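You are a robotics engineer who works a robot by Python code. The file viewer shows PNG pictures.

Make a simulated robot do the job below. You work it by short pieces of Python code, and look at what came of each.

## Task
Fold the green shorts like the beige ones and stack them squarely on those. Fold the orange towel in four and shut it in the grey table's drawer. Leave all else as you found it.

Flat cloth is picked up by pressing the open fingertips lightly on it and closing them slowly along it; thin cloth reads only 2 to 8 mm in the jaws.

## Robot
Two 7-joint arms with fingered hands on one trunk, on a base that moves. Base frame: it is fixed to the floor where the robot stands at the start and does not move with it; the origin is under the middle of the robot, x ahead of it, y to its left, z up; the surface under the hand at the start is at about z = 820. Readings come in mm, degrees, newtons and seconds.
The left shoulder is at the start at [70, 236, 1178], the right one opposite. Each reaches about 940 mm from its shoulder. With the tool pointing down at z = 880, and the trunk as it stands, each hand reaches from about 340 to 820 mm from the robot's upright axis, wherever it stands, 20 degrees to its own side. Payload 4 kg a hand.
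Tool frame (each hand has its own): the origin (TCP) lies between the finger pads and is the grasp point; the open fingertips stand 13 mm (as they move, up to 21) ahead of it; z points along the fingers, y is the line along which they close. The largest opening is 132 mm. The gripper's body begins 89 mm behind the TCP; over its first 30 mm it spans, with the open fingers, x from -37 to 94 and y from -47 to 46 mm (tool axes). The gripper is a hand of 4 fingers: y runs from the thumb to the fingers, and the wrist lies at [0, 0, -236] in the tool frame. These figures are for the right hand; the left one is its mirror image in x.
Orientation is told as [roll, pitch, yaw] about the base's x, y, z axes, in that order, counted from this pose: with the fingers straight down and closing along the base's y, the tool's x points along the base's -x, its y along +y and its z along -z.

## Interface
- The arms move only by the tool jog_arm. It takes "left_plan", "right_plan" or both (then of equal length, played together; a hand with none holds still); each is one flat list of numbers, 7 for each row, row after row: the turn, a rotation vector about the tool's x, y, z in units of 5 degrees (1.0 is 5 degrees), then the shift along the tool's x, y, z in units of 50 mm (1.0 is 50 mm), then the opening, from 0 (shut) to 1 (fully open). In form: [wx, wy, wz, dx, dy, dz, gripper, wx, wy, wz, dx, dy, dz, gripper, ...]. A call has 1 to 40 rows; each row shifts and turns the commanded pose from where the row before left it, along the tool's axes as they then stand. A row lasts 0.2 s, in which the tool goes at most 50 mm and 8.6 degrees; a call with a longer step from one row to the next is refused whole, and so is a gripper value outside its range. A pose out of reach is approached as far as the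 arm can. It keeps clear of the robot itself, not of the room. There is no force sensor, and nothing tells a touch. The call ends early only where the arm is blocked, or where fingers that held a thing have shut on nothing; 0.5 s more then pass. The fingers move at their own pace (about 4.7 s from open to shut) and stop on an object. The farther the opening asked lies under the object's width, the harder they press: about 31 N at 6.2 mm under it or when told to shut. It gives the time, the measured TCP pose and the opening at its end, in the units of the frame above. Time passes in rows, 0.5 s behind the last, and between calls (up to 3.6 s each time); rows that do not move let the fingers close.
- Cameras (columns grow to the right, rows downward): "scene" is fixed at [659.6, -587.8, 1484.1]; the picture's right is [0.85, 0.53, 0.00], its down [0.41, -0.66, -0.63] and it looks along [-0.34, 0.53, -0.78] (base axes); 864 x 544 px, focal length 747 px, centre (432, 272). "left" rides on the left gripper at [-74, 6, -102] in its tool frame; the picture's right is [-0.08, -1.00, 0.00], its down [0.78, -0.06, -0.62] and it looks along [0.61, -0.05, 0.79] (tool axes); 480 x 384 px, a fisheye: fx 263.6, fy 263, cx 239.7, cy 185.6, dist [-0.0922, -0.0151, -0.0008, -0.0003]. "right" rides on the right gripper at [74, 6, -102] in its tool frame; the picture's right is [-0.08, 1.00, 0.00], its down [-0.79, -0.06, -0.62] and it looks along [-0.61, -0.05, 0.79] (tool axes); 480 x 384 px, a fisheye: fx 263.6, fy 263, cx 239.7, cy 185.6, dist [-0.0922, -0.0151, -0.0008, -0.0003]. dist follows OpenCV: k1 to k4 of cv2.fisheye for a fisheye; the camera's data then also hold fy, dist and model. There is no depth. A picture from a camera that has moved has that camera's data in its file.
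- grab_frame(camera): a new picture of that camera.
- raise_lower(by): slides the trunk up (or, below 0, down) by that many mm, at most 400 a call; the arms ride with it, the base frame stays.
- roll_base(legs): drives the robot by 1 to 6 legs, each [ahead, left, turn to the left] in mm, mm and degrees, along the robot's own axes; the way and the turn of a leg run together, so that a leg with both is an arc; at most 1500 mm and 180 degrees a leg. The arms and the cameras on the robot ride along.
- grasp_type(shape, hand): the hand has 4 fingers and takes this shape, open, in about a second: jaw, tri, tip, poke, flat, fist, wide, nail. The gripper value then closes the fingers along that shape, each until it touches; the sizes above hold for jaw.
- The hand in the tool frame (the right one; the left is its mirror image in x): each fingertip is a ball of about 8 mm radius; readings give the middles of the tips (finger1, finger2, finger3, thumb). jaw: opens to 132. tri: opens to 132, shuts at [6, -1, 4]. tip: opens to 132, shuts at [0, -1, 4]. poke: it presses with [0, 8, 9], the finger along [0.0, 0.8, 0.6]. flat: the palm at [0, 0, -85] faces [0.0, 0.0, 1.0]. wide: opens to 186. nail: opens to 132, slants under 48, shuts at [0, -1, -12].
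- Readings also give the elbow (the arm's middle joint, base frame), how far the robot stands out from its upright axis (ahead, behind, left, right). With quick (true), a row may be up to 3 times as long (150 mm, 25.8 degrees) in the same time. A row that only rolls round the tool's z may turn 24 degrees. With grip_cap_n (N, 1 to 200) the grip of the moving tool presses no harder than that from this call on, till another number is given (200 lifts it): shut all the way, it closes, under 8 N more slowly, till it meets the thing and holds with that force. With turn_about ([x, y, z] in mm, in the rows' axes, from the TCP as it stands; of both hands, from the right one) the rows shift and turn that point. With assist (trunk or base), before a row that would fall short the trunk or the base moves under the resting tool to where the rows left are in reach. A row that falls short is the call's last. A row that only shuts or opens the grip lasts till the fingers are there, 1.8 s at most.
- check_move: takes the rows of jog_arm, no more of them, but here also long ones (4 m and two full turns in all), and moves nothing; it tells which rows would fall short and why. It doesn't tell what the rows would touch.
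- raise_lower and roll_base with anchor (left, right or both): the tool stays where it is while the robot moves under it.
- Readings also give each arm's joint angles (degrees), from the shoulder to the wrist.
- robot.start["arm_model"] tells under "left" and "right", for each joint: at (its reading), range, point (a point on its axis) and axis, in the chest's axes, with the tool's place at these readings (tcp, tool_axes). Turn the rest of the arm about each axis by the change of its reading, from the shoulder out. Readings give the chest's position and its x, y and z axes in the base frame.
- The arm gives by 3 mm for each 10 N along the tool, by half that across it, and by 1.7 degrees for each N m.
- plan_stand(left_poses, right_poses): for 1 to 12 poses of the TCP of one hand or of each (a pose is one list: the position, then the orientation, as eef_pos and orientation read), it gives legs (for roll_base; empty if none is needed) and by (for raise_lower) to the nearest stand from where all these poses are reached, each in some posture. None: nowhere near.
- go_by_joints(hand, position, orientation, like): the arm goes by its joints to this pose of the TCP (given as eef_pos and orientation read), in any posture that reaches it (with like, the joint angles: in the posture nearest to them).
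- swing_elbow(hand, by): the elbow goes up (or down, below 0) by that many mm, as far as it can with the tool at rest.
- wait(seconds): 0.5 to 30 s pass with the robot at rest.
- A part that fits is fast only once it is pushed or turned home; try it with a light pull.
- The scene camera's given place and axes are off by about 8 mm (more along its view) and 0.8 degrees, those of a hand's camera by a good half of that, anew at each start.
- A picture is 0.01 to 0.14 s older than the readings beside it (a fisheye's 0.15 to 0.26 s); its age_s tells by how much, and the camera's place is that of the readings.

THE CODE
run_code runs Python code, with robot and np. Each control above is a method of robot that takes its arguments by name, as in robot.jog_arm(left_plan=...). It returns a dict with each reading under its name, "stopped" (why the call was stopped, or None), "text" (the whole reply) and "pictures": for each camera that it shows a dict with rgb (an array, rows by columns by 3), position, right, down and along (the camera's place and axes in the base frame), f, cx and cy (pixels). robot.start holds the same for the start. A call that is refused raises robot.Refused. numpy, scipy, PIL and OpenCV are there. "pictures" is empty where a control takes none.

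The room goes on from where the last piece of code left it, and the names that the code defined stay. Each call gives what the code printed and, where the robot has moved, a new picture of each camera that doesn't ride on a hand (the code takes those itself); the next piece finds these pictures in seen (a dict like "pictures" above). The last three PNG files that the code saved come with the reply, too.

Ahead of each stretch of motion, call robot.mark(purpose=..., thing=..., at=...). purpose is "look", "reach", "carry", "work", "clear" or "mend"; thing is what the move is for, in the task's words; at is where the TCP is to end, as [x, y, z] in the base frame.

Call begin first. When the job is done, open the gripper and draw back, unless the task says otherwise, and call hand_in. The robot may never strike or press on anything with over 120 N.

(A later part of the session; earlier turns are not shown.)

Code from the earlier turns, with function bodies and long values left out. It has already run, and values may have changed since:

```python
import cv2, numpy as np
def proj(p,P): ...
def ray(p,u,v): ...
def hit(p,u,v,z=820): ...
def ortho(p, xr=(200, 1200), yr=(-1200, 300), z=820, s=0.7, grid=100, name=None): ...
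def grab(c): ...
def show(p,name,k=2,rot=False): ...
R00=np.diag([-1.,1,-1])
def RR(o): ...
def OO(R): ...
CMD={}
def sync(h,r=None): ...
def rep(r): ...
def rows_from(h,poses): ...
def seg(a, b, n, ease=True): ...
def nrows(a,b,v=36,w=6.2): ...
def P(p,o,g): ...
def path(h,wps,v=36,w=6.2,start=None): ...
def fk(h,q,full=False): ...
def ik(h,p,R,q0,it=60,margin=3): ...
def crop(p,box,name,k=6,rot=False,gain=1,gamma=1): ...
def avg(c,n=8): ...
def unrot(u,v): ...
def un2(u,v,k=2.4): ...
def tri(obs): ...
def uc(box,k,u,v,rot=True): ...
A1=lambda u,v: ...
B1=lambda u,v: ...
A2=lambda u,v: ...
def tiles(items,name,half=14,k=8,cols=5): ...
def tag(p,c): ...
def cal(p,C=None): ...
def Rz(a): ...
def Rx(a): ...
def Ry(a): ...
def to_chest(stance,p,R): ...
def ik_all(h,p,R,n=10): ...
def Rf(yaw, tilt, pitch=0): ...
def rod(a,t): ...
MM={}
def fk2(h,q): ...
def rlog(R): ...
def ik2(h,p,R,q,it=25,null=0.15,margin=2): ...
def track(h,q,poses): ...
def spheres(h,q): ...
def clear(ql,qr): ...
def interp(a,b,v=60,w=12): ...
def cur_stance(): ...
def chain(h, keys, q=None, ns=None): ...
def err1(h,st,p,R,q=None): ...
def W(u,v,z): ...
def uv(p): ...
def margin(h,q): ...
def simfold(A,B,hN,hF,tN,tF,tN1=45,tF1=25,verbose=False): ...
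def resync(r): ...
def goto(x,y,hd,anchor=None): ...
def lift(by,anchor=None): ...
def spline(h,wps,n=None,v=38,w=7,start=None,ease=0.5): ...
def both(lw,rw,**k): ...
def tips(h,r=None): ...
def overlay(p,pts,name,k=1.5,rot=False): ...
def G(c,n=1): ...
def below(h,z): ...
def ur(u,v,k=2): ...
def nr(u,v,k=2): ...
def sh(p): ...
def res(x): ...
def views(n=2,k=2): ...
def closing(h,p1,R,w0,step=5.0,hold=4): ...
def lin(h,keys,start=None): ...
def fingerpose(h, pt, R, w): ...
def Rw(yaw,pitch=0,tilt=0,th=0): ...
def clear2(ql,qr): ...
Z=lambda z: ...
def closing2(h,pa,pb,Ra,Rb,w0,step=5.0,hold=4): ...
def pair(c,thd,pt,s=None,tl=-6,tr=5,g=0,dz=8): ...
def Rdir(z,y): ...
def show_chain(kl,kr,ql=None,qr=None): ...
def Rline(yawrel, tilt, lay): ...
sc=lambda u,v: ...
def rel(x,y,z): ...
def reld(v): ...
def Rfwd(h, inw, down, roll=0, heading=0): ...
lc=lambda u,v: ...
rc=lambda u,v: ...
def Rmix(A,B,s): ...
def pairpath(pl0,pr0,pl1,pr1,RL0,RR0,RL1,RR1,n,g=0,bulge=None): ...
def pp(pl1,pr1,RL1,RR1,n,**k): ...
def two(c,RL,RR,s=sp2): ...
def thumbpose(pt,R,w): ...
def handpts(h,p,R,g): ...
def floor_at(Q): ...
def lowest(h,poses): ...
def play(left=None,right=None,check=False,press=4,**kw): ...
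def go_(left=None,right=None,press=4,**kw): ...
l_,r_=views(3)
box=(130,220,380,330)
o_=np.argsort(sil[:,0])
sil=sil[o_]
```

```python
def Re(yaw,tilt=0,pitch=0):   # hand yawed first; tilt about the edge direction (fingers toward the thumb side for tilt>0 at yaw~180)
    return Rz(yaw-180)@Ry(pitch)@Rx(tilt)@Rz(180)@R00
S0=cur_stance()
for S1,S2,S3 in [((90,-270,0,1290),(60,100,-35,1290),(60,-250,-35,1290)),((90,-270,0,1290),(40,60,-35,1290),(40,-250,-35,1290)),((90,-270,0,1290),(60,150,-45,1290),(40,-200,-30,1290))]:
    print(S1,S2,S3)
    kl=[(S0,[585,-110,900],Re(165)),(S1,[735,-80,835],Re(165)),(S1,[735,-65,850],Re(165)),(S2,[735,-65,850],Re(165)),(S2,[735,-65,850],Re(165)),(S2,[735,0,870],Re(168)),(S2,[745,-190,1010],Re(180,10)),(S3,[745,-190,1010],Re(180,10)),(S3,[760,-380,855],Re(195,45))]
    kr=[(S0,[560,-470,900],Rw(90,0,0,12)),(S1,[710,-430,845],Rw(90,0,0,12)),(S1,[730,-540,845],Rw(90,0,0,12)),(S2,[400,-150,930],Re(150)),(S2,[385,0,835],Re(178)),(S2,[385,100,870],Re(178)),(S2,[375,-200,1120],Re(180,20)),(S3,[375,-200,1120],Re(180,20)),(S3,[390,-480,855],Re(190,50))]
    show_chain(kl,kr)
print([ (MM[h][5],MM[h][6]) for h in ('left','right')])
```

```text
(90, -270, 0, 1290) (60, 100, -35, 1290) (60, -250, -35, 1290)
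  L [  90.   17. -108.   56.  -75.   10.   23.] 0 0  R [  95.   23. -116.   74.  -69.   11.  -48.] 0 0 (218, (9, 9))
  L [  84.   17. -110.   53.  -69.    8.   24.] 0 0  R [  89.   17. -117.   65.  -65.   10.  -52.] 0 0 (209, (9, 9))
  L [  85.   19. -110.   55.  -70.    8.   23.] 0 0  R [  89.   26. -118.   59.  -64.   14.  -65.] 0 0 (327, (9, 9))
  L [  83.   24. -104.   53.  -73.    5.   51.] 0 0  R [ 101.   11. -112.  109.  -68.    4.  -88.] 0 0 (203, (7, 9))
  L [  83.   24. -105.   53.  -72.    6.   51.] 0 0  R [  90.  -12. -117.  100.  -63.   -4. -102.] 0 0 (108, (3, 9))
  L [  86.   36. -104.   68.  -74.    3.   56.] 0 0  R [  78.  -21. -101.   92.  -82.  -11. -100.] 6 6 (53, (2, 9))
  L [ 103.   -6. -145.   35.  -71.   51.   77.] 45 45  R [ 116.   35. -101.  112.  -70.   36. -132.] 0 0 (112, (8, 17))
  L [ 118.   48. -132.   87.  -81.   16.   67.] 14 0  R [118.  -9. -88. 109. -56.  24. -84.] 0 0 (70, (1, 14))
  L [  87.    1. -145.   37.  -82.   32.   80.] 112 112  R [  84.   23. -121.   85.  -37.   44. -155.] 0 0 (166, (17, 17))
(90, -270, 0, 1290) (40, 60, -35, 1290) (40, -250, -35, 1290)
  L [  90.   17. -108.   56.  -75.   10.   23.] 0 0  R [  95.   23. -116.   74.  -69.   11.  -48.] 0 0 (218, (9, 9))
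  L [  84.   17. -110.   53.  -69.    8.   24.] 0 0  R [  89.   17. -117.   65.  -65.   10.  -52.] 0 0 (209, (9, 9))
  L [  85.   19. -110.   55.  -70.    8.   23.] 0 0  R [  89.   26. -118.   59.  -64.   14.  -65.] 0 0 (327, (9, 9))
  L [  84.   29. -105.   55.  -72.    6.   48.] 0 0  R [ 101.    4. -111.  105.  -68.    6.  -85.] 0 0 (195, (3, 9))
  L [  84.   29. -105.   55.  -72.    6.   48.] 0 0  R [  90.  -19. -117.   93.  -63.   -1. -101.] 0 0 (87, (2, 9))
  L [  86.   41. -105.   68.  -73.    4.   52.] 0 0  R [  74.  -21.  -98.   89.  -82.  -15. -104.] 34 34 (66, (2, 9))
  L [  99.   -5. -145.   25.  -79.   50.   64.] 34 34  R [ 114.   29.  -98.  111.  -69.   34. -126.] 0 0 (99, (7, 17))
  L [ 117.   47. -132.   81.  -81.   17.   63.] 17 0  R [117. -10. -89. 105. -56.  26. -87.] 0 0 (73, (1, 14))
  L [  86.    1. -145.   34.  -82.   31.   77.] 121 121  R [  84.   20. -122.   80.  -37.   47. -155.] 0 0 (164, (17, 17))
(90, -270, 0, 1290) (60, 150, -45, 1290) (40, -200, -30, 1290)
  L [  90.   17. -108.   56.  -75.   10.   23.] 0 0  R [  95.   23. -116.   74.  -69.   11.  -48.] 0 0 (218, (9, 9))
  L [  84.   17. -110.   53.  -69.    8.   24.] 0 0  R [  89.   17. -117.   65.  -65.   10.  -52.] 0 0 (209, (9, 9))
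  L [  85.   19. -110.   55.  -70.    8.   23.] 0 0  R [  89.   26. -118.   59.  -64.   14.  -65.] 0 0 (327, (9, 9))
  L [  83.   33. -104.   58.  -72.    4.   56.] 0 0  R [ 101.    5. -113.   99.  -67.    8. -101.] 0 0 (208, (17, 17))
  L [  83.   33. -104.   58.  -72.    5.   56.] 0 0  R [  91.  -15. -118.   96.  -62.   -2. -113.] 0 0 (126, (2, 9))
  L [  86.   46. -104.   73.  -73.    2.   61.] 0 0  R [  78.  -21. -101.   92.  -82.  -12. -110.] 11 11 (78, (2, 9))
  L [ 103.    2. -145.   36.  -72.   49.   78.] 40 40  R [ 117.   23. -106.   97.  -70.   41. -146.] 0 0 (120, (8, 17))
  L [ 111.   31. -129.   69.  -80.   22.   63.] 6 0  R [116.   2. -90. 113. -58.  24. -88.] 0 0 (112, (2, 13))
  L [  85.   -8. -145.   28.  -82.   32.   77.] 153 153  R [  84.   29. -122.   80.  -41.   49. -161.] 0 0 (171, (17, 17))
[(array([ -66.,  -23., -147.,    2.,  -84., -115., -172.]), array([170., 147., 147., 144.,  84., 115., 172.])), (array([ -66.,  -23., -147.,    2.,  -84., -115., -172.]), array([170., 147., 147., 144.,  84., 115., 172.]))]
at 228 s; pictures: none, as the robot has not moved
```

```python
robot.mark(purpose='reach',thing='left edge of the green shorts',at=[730,-80,890])
g40=38/132
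pL=CMD['left'][0]
lw=[P(pL+[0,3,45],CMD['left'][1],0),P([520,-220,905],Rw(125,0,-8,0),g40),P([585,-115,900],Re(167),g40)]
rw=[P([540,-490,908],Rw(90,0,0,12),1),P([575,-465,905],Rw(90,0,0,18),1)]
pl=both(lw,rw); print(len(pl['left']))
r=go_(**pl)
if r is not None and not r['stopped']:
    goto(85,-280,1)
    l_,r_=views(3); s_=G('scene',3)
    ortho(s_,(150,1000),(-500,200),z=824,s=1.2,grid=50,name='o.png')
    ortho(r_,(400,950),(-650,-250),z=835,s=1.8,grid=50,name='a.png')
```

```text
14
left lowest clearance 19.9 at row 1
right lowest clearance 69.1 at row 1
every row is in reach
left fingertips at the last pose, as now bent (base frame): [[563.0, -103.0, 897.0], [582.0, -122.0, 892.0], [608.0, -113.0, 895.0], [585.0, -109.0, 896.0]]
right fingertips at the last pose, as now bent (base frame): [[518.0, -508.0, 899.0], [511.0, -486.0, 899.0], [504.0, -464.0, 900.0], [642.0, -443.0, 901.0]]
t 231.5 stopped: None
  left [584.6, -114.5, 897.6] [0.2, -0.4, 167.1] w 36.7 elb [334.0, 9.1, 1285.9] q [91.0, 16.0, -110.5, 56.8, -73.4, 12.0, 26.7] | cmd err [-0.4  0.5 -2.4]
  right [576.0, -464.9, 904.7] [-0.2, 0.0, 107.9] w 132.0 elb [356.0, -630.1, 1314.9] q [96.5, 21.4, -117.4, 71.0, -67.8, 13.4, -54.4] | cmd err [ 1.   0.1 -0.3]
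  base [-63.9, -310.8, 2.5] chest [-56.4, -313.5, 1290.9]
t 233.6 stopped: None
  left [735.2, -98.0, 896.7] [0.2, -0.5, 165.7] w 36.7 elb [487.0, 31.1, 1286.1] q [91.0, 15.9, -110.6, 56.8, -73.5, 12.0, 26.6] | cmd err [0. 0. 0.]
  right [718.5, -448.0, 903.4] [0.0, 0.0, 106.6] w 132.0 elb [493.1, -608.2, 1314.1] q [96.4, 21.3, -117.4, 70.8, -67.8, 13.4, -54.4] | cmd err [0. 0. 0.]
  base [85.0, -282.2, 1.4] chest [89.7, -281.8, 1291.1]
at 234 s; pictures: scene, v.png, o.png, a.png
```

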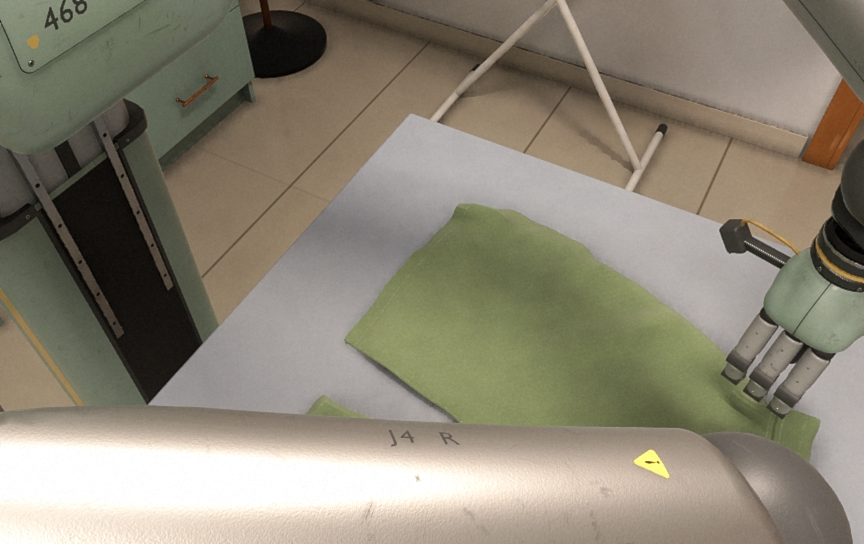

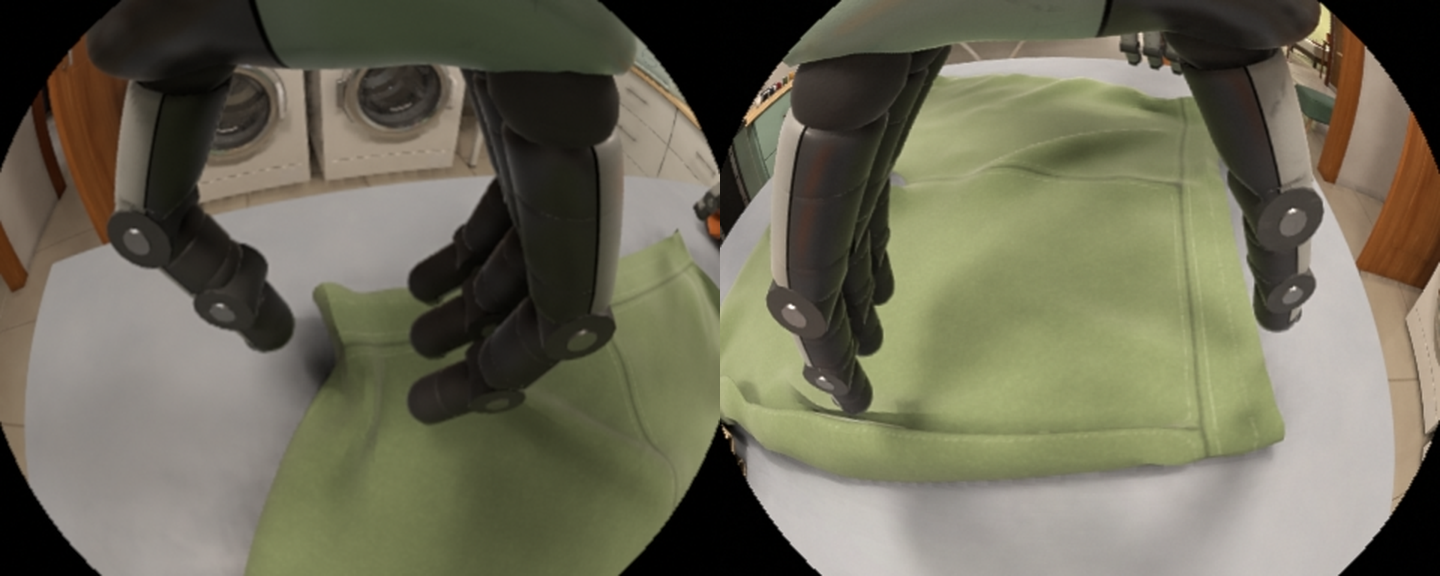

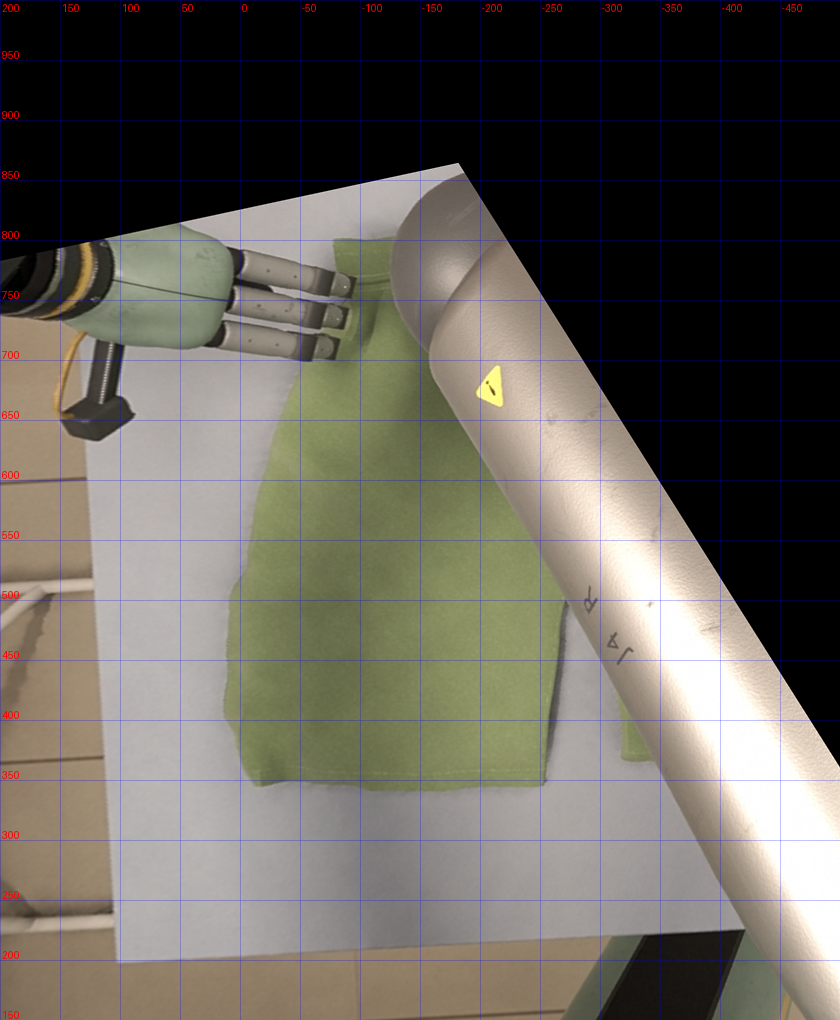

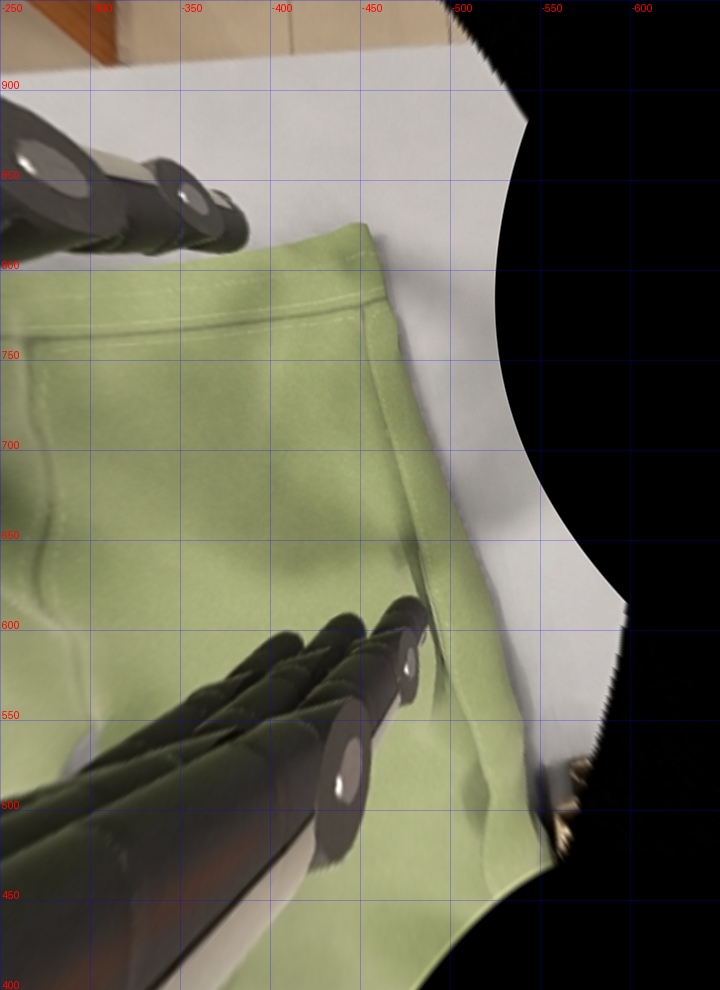

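```python
bl=(180,90,340,230); crop(l_,bl,'a.png',7,True,gamma=0.8)
s_old=seen.get('scene') if False else None
bs=(700,340,860,480); crop(s_,bs,'b.png',7,gamma=0.8)
ortho(l_,(600,900),(-200,50),z=826,s=3.2,grid=25,name='o.png')
```

```text
at 234 s; pictures: a.png, b.png, o.png
```

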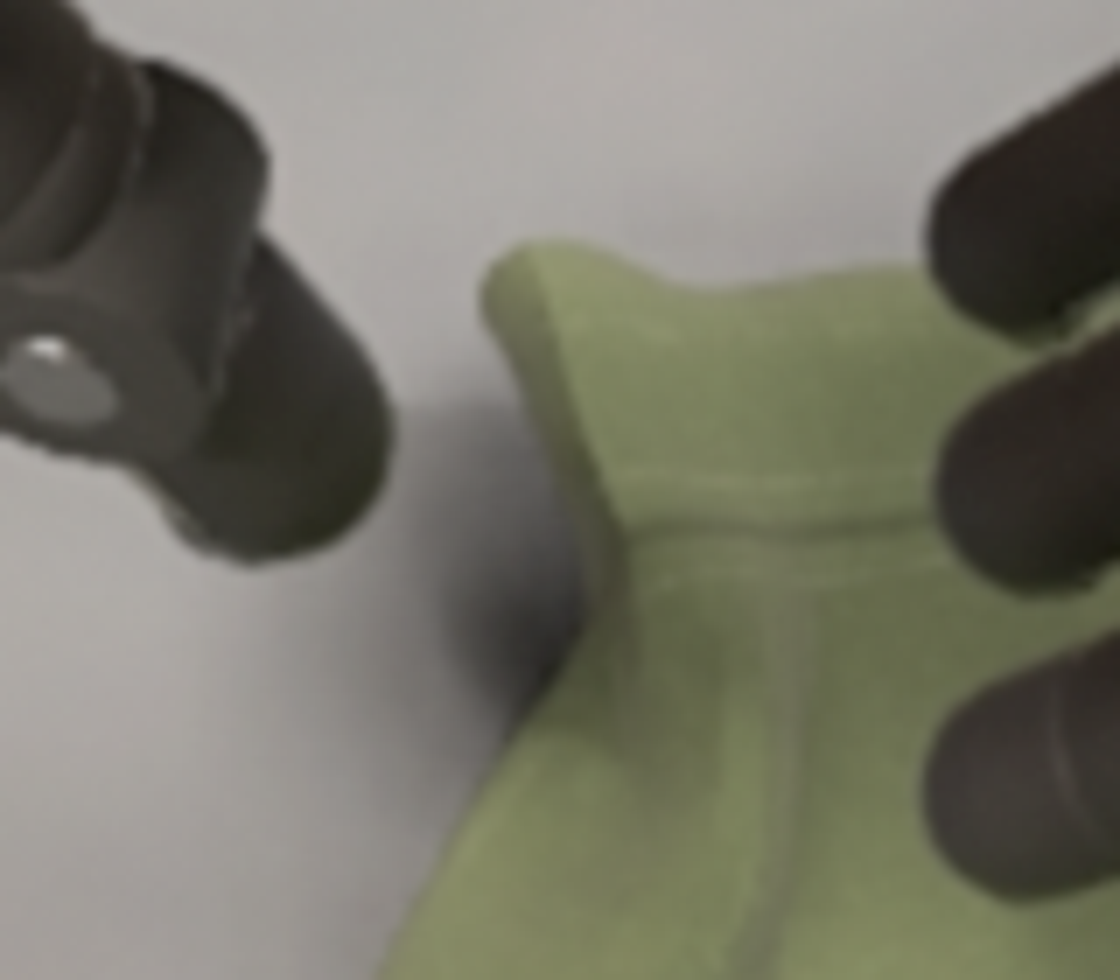

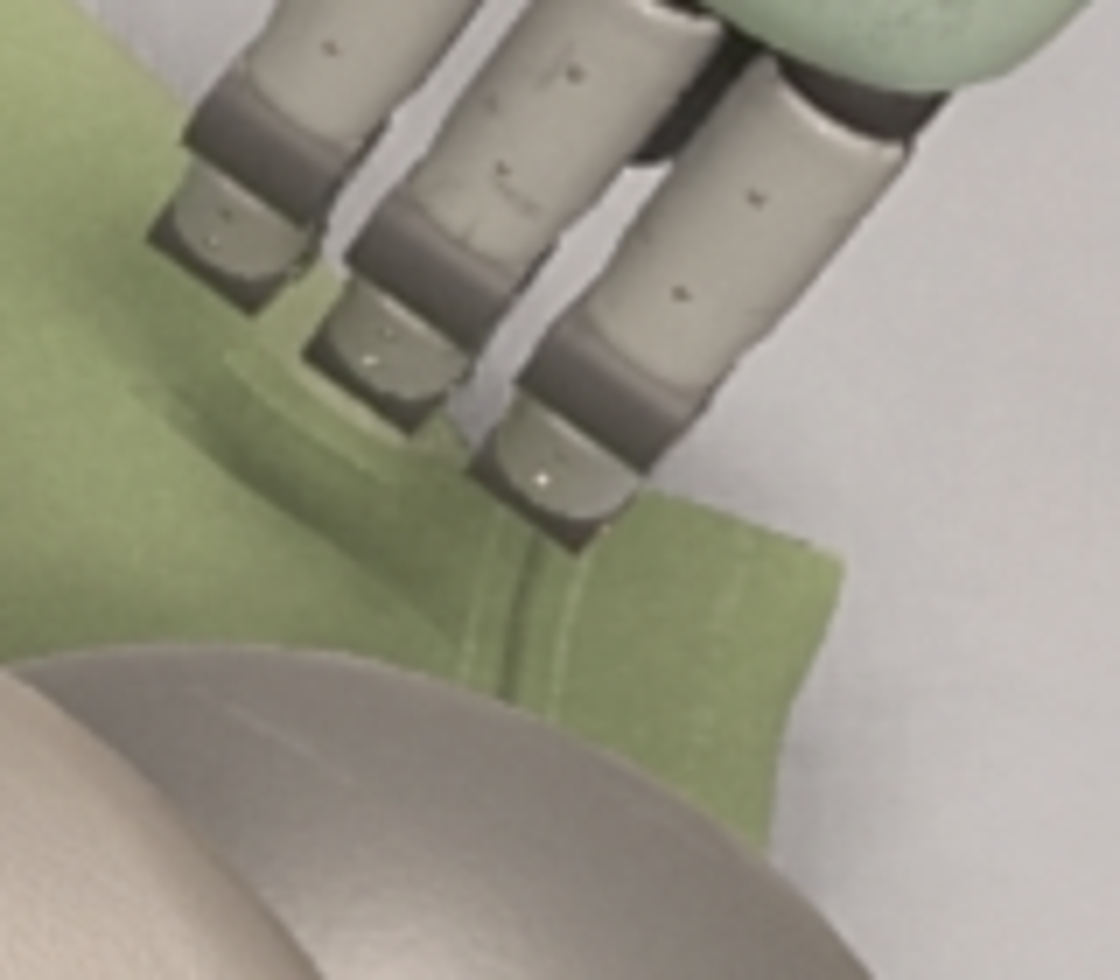

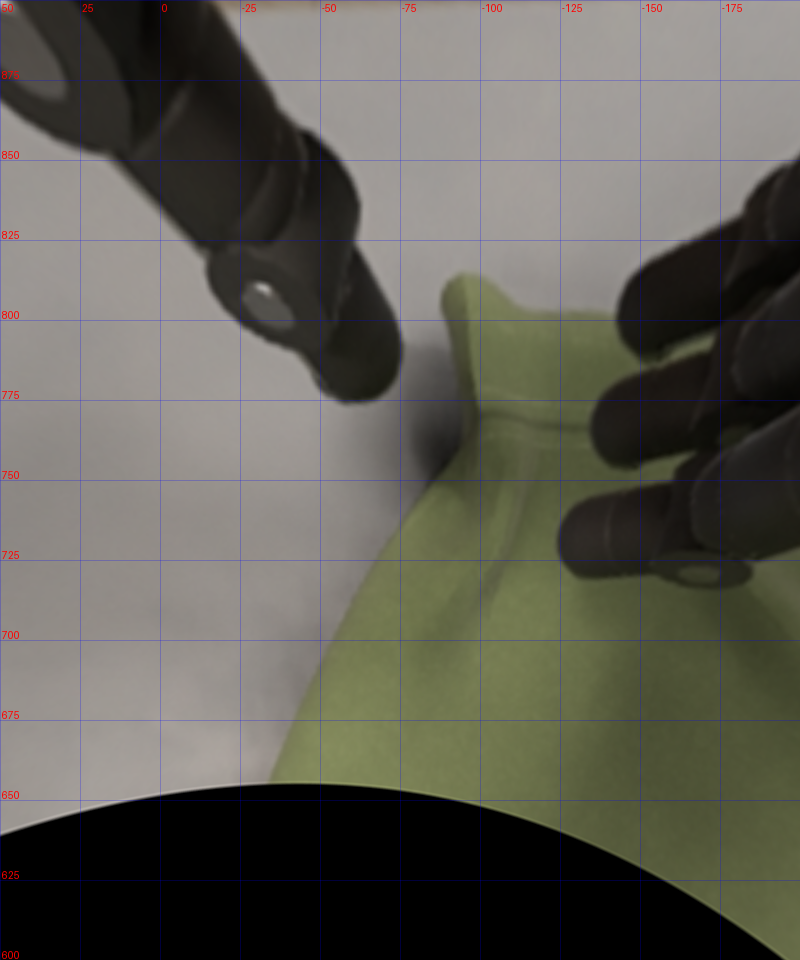

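```python
print(tri([(l_,uc(bl,7,535,242)),(s_,uc(bs,7,843,568,False))]))
print(tri([(l_,uc(bl,7,628,535)),(s_,(1166/1.5-.5,611/1.5-.5))]))
print(tri([(l_,uc(bl,7,790,535)),(s_,uc(bs,7,512,680,False))]))
for q in [(483,295),(545,460),(590,600),(540,700),(480,790),(380,975)]:
    print(q,hit(l_,*uc(bl,7,*q),826).round(),hit(l_,*uc(bl,7,*q),838).round())
print(l_['position'])
crop(r_,(0,0,480,384),'c.png',k=3,rot=True)
```

```text
(array([796.6, -95.4, 846.3]), [0.6, 0.6])
(array([758.7, -99.8, 843.4]), [1.5, 1.5])
(array([ 767.9, -118.9,  822. ]), [1.5, 1.5])
(483, 295) [807. -88. 826.] [798. -88. 838.]
(545, 460) [782. -93. 826.] [774. -92. 838.]
(590, 600) [763. -95. 826.] [757. -94. 838.]
(540, 700) [752. -88. 826.] [746. -88. 838.]
(480, 790) [743. -80. 826.] [738. -81. 838.]
(380, 975) [724. -67. 826.] [720. -69. 838.]
[ 666.58163877  -90.32367545 1001.34540308]
at 234 s; pictures: c.png
```

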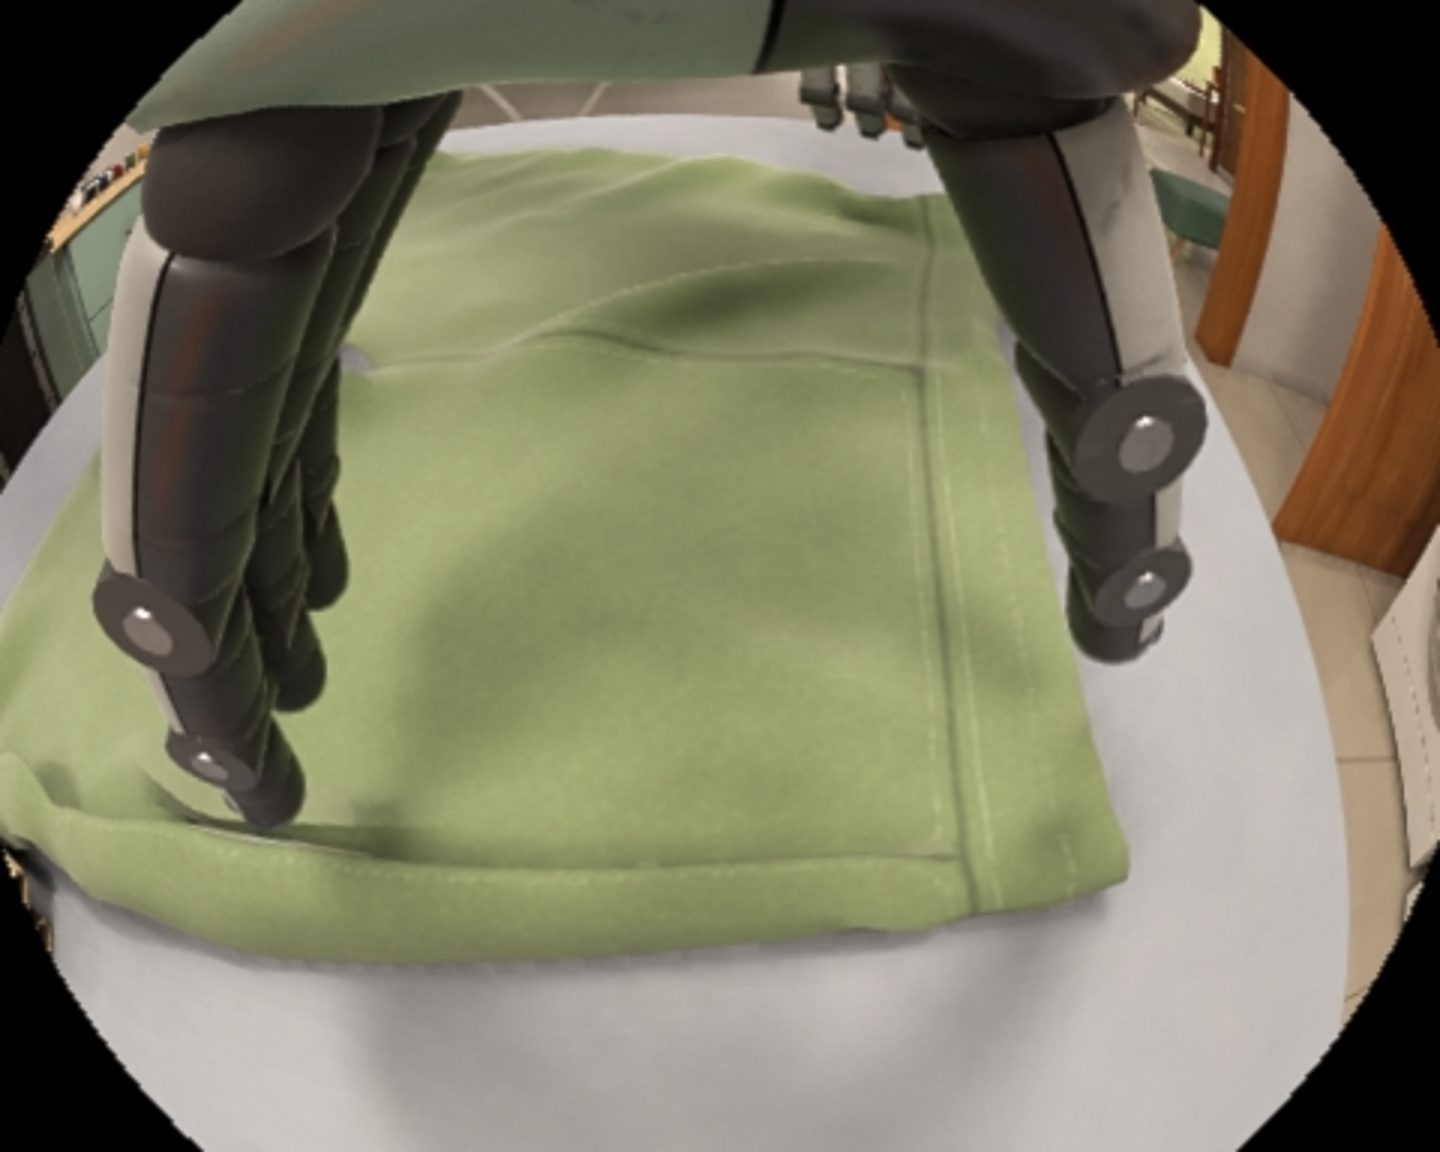

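```python
robot.mark(purpose='reach',thing='left waist corner of the green shorts',at=[777,-99,839])
RLp=Re(186); gL=34/132
RC=Rw(90,0,0,16); pC=np.array([647,-433,851.])
lw=[P([770,-98,875],Re(183),gL),P([777,-99,850],RLp,gL),P([777,-99,840],RLp,gL)]
rw=[P(pC+[12,0,28],RC,1),P(pC+Z(8),RC,1),P(pC,RC,1)]
pl=both(lw,rw,v=22,ease=0.8); print(len(pl['left']))
r=go_(**pl)
print(tips('left').round(1),tips('right').round(1))
l_,r_=views(3)
```

```text
5
left lowest clearance 5.0 at row 5
right lowest clearance 16.0 at row 5
every row is in reach
left fingertips at the last pose, as now bent (base frame): [[755.0, -127.0, 835.0], [778.0, -126.0, 836.0], [801.0, -123.0, 836.0], [773.0, -71.0, 837.0]]
right fingertips at the last pose, as now bent (base frame): [[581.0, -476.0, 847.0], [575.0, -454.0, 846.0], [569.0, -432.0, 847.0], [719.0, -412.0, 848.0]]
t 235.1 stopped: None
  left [777.9, -100.0, 840.3] [0.0, -0.3, -174.2] w 33.7 elb [485.4, -86.0, 1219.1] q [81.3, -4.2, -130.4, 16.7, -66.7, 34.2, 35.8] | cmd err [ 0.9 -1.   0.3]
  right [645.6, -433.3, 851.7] [-0.2, 0.1, 106.2] w 132.0 elb [484.1, -637.8, 1285.9] q [91.6, 26.6, -115.9, 86.9, -64.7, 2.2, -44.2] | cmd err [-1.4 -0.3  0.7]
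  base [85.0, -282.2, 1.4] chest [88.0, -282.2, 1291.0]
[[ 757.5 -127.4  835.1]
 [ 780.4 -125.4  835.1]
 [ 803.6 -123.   835.4]
 [ 775.2  -74.8  836.7]] [[ 581.  -476.1  846.5]
 [ 574.2 -454.   844.7]
 [ 568.4 -432.   846.1]
 [ 718.3 -412.   848. ]]
at 235 s; pictures: scene, v.png
```

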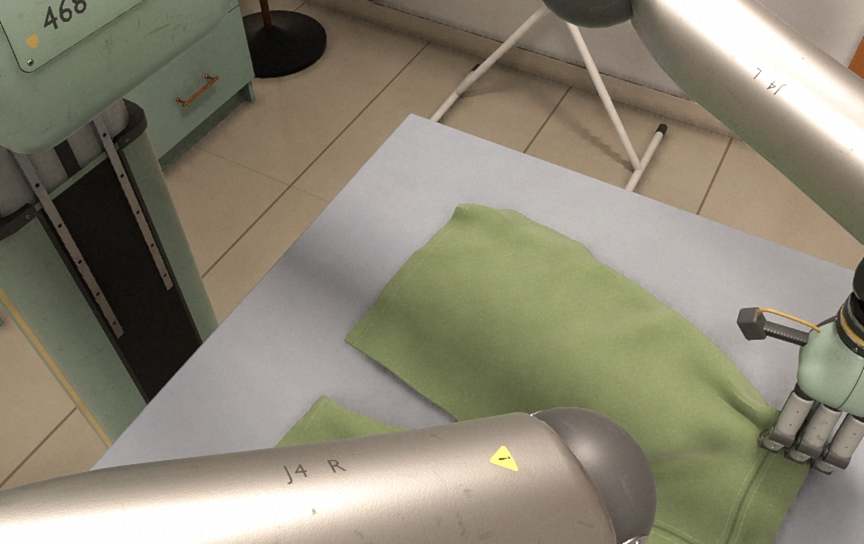

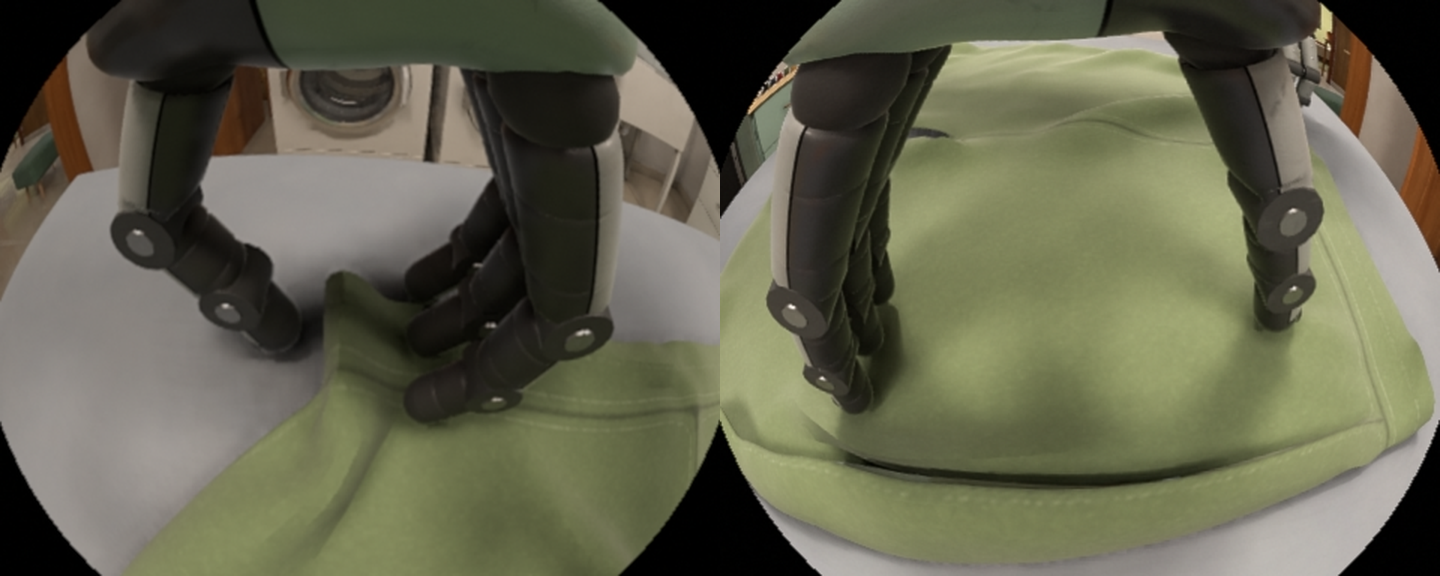

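```python
L=closing('left',[777,-97,838],RLp,34,hold=4)
R_=lin('right',[(P(pC+Z(-7),RC,1),3)])
r=go_(left=L,right=R_,grip_cap_n=12)
print(r['left_fingertips']); print(tips('right').round(1))
l_,r_=views(3)
```

```text
left lowest clearance 3.0 at row 6
right lowest clearance 9.0 at row 3
every row is in reach
left fingertips at the last pose, as now bent (base frame): [[755.0, -125.0, 834.0], [778.0, -122.0, 834.0], [801.0, -120.0, 835.0], [773.0, -72.0, 835.0]]
right fingertips at the last pose, as now bent (base frame): [[582.0, -476.0, 840.0], [575.0, -454.0, 839.0], [569.0, -432.0, 840.0], [719.0, -412.0, 841.0]]
t 238.1 stopped: None
  left [778.1, -97.9, 839.2] [0.0, -0.2, -174.1] w 4.2 elb [485.0, -84.0, 1218.0] q [81.2, -3.9, -130.6, 16.8, -66.4, 34.3, 35.9] | cmd err [ 1.1 -0.9  1.2]
  right [645.9, -433.6, 845.1] [-0.2, 0.1, 106.2] w 131.1 elb [485.2, -637.0, 1282.2] q [90.9, 26.3, -116.1, 86.2, -64.2, 2.0, -44.6] | cmd err [-1.1 -0.6  1.1]
  base [85.0, -282.2, 1.4] chest [88.0, -282.5, 1291.0]
[[-22.5, 6.3, 4.3], [0.5, 13.5, 4.8], [22.8, 4.8, 3.8], [-0.1, -6.0, 1.7]]
[[ 581.3 -476.4  839.9]
 [ 574.5 -454.3  838.1]
 [ 568.7 -432.3  839.5]
 [ 718.5 -412.9  842.7]]
at 238 s; pictures: scene, v.png
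```

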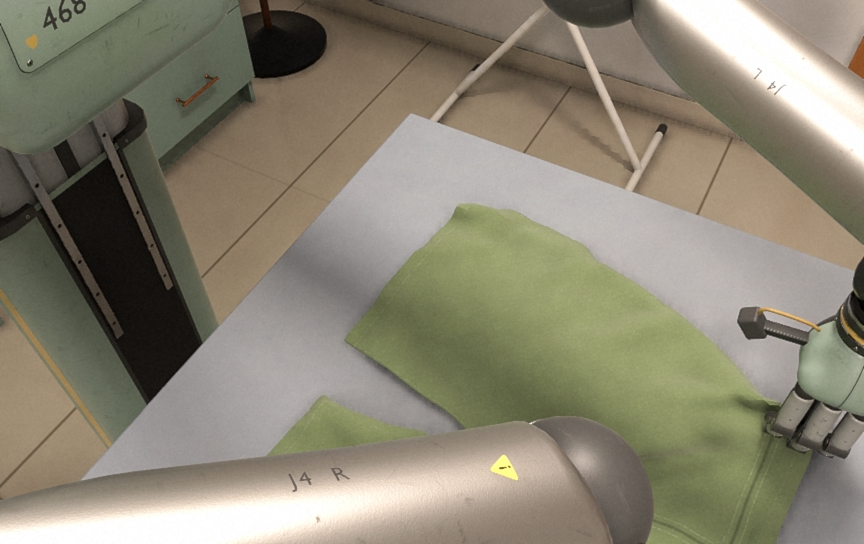

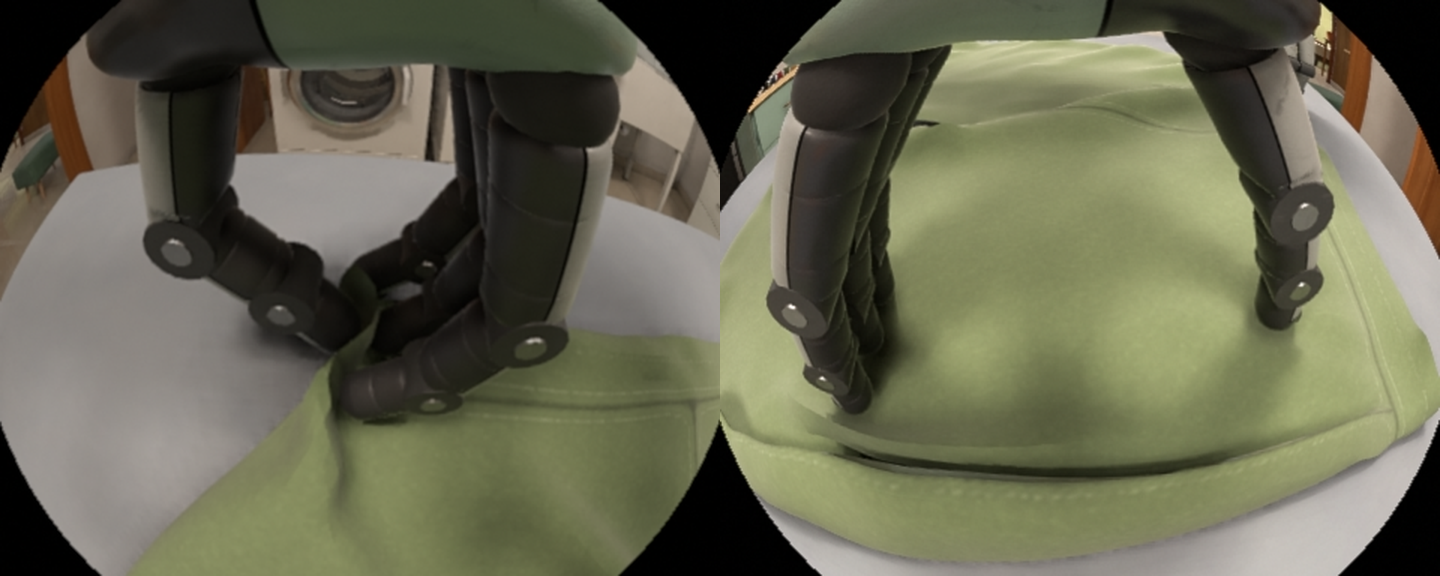

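```python
robot.mark(purpose='mend',thing='curled side edge of the green shorts',at=[677,-538,850])
dC=Rz(16)@np.array([0,-1.,0]); pC=np.array([647,-433,850.])
L=lin('left',[(P([775,-85,848],Re(186,0,-8),0),3),(P([772,-75,852],Re(186,0,-12),0),5)])
R_=lin('right',[(P(pC,RC,1),2),(P(pC+dC*60,RC,1),6)])
r=go_(left=L,right=R_)
l_,r_=views(2)
```

```text
left lowest clearance 5.3 at row 1
right lowest clearance 12.0 at row 1
every row is in reach
left fingertips at the last pose, as now bent (base frame): [[749.0, -84.0, 845.0], [773.0, -88.0, 848.0], [794.0, -78.0, 855.0], [770.0, -69.0, 852.0]]
right fingertips at the last pose, as now bent (base frame): [[598.0, -533.0, 846.0], [592.0, -511.0, 845.0], [585.0, -489.0, 846.0], [736.0, -470.0, 848.0]]
t 240.3 stopped: None
  left [770.8, -75.8, 853.5] [0.1, 12.1, -174.0] w 0.2 elb [471.0, 67.0, 1229.8] q [79.9, 22.5, -95.8, 59.5, -67.5, -11.1, 40.5] | cmd err [-1.2 -0.8  1.5]
  right [662.1, -491.1, 851.2] [-0.2, 0.0, 106.2] w 132.0 elb [470.9, -668.1, 1289.1] q [92.2, 31.9, -117.4, 84.2, -63.8, 4.1, -52.0] | cmd err [-1.4 -0.4  1.2]
  base [85.0, -282.2, 1.4] chest [87.7, -282.2, 1291.0]
at 240 s; pictures: scene, v.png
```

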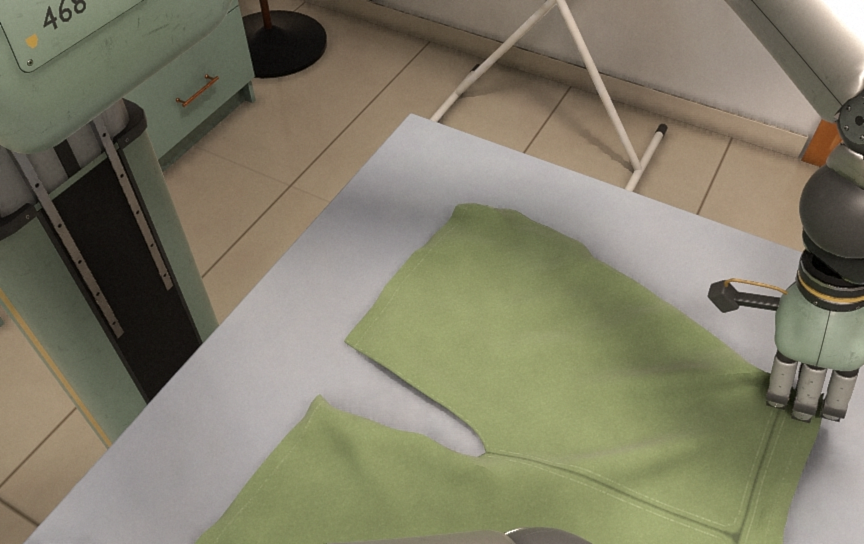

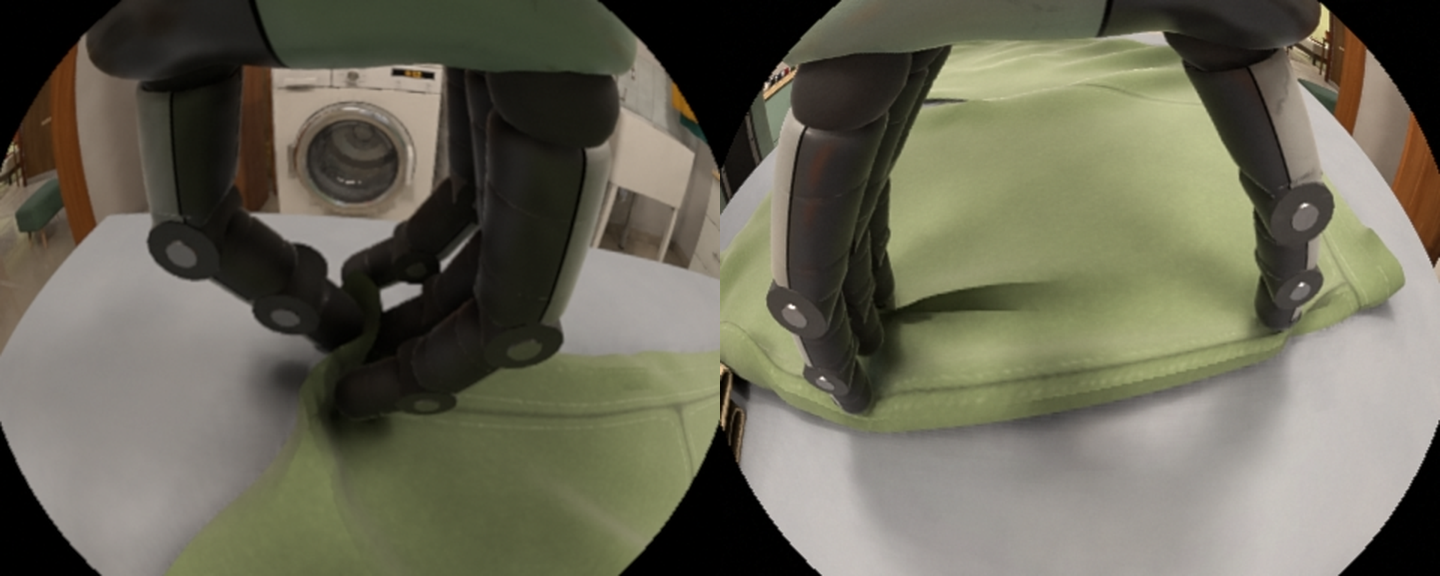

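```python
r_=G('right',4)
crop(r_,(0,60,480,260),'c.png',k=3.4,rot=True,gamma=0.9)
ortho(r_,(400,900),(-650,-300),z=838,s=2,grid=50,name='a.png')
```

```text
at 240 s; pictures: c.png, a.png
```

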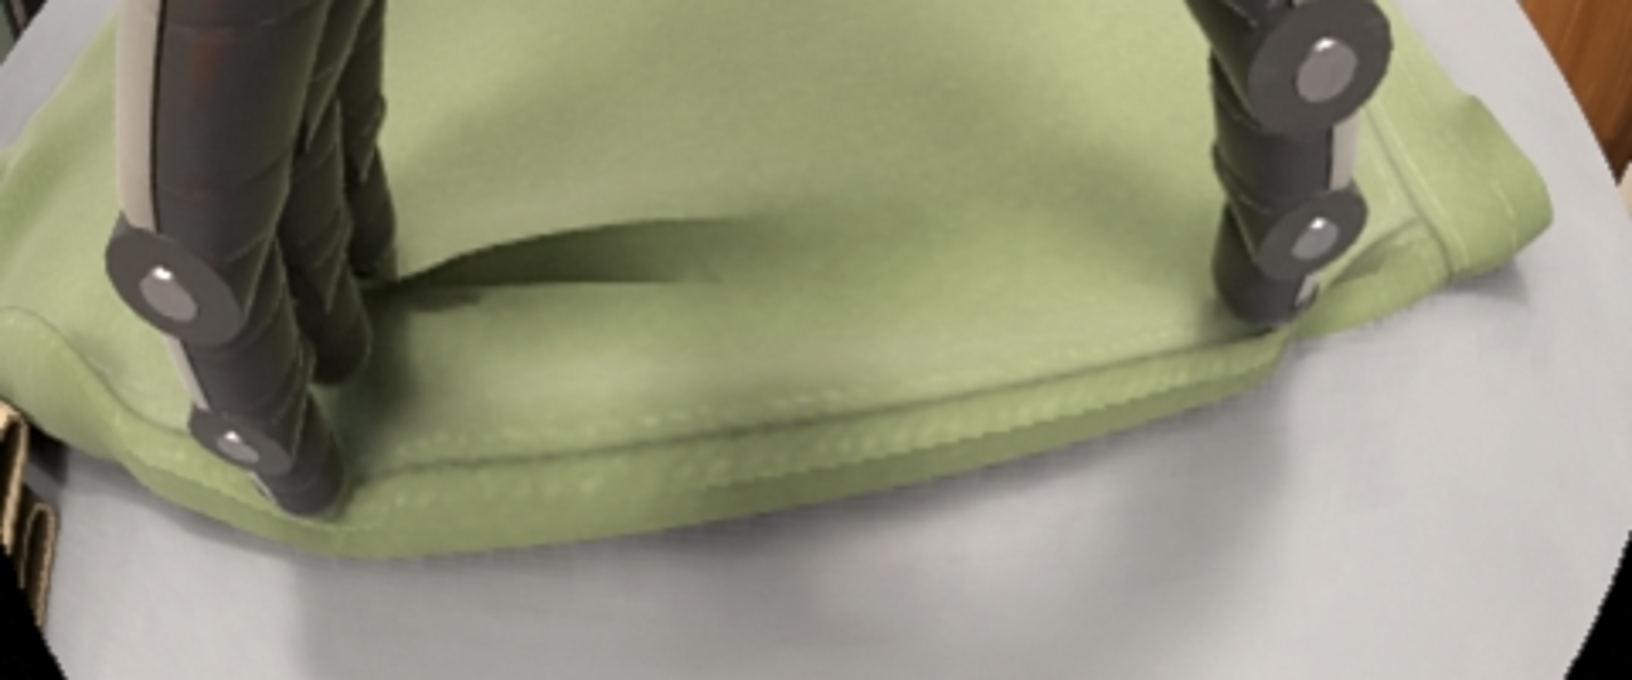

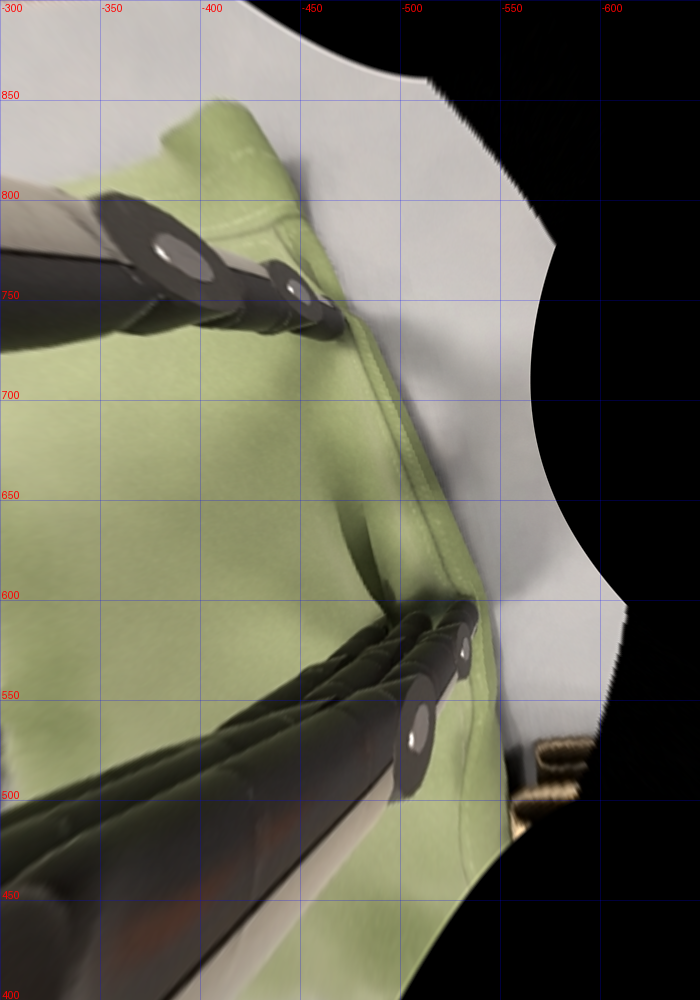

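```python
p1=pC+dC*82; p2=pC+dC*100+np.array([-30,-8,0])
print(p1,p2)
R_=lin('right',[(P(p1,RC,1),2),(P(p2,RC,1),3)])
R_+=spline('right',[P(p2+[0,-8,30],RC,.6),P([520,-490,930],Rw(100,0,0,5),.3)],start=R_[-1])
r=go_(right=R_)
l_,r_=views(3)
ortho(r_,(250,900),(-650,-200),z=835,s=1.5,grid=50,name='a.png')
```

```text
[ 669.60226318 -511.82345907  850.        ] [ 644.56373558 -537.12616959  850.        ]
right lowest clearance 15.0 at row 1
every row is in reach
right fingertips at the last pose, as now bent (base frame): [[454.0, -532.0, 925.0], [448.0, -509.0, 924.0], [442.0, -487.0, 925.0], [593.0, -470.0, 928.0]]
t 243.0 stopped: None
  left [770.8, -75.7, 853.4] [0.1, 12.0, -174.0] w 0.0 elb [471.0, 67.0, 1229.8] q [79.9, 22.4, -95.9, 59.2, -67.5, -11.0, 40.4] | cmd err [-1.2 -0.7  1.4]
  right [518.8, -490.3, 930.4] [-0.3, 0.3, 105.2] w 54.3 elb [421.1, -740.1, 1336.0] q [102.6, 46.1, -115.3, 122.8, -71.9, -1.8, -29.3] | cmd err [-1.2 -0.3  0.4]
  base [85.0, -282.2, 1.4] chest [87.3, -282.2, 1291.5]
at 243 s; pictures: scene, v.png, a.png
```

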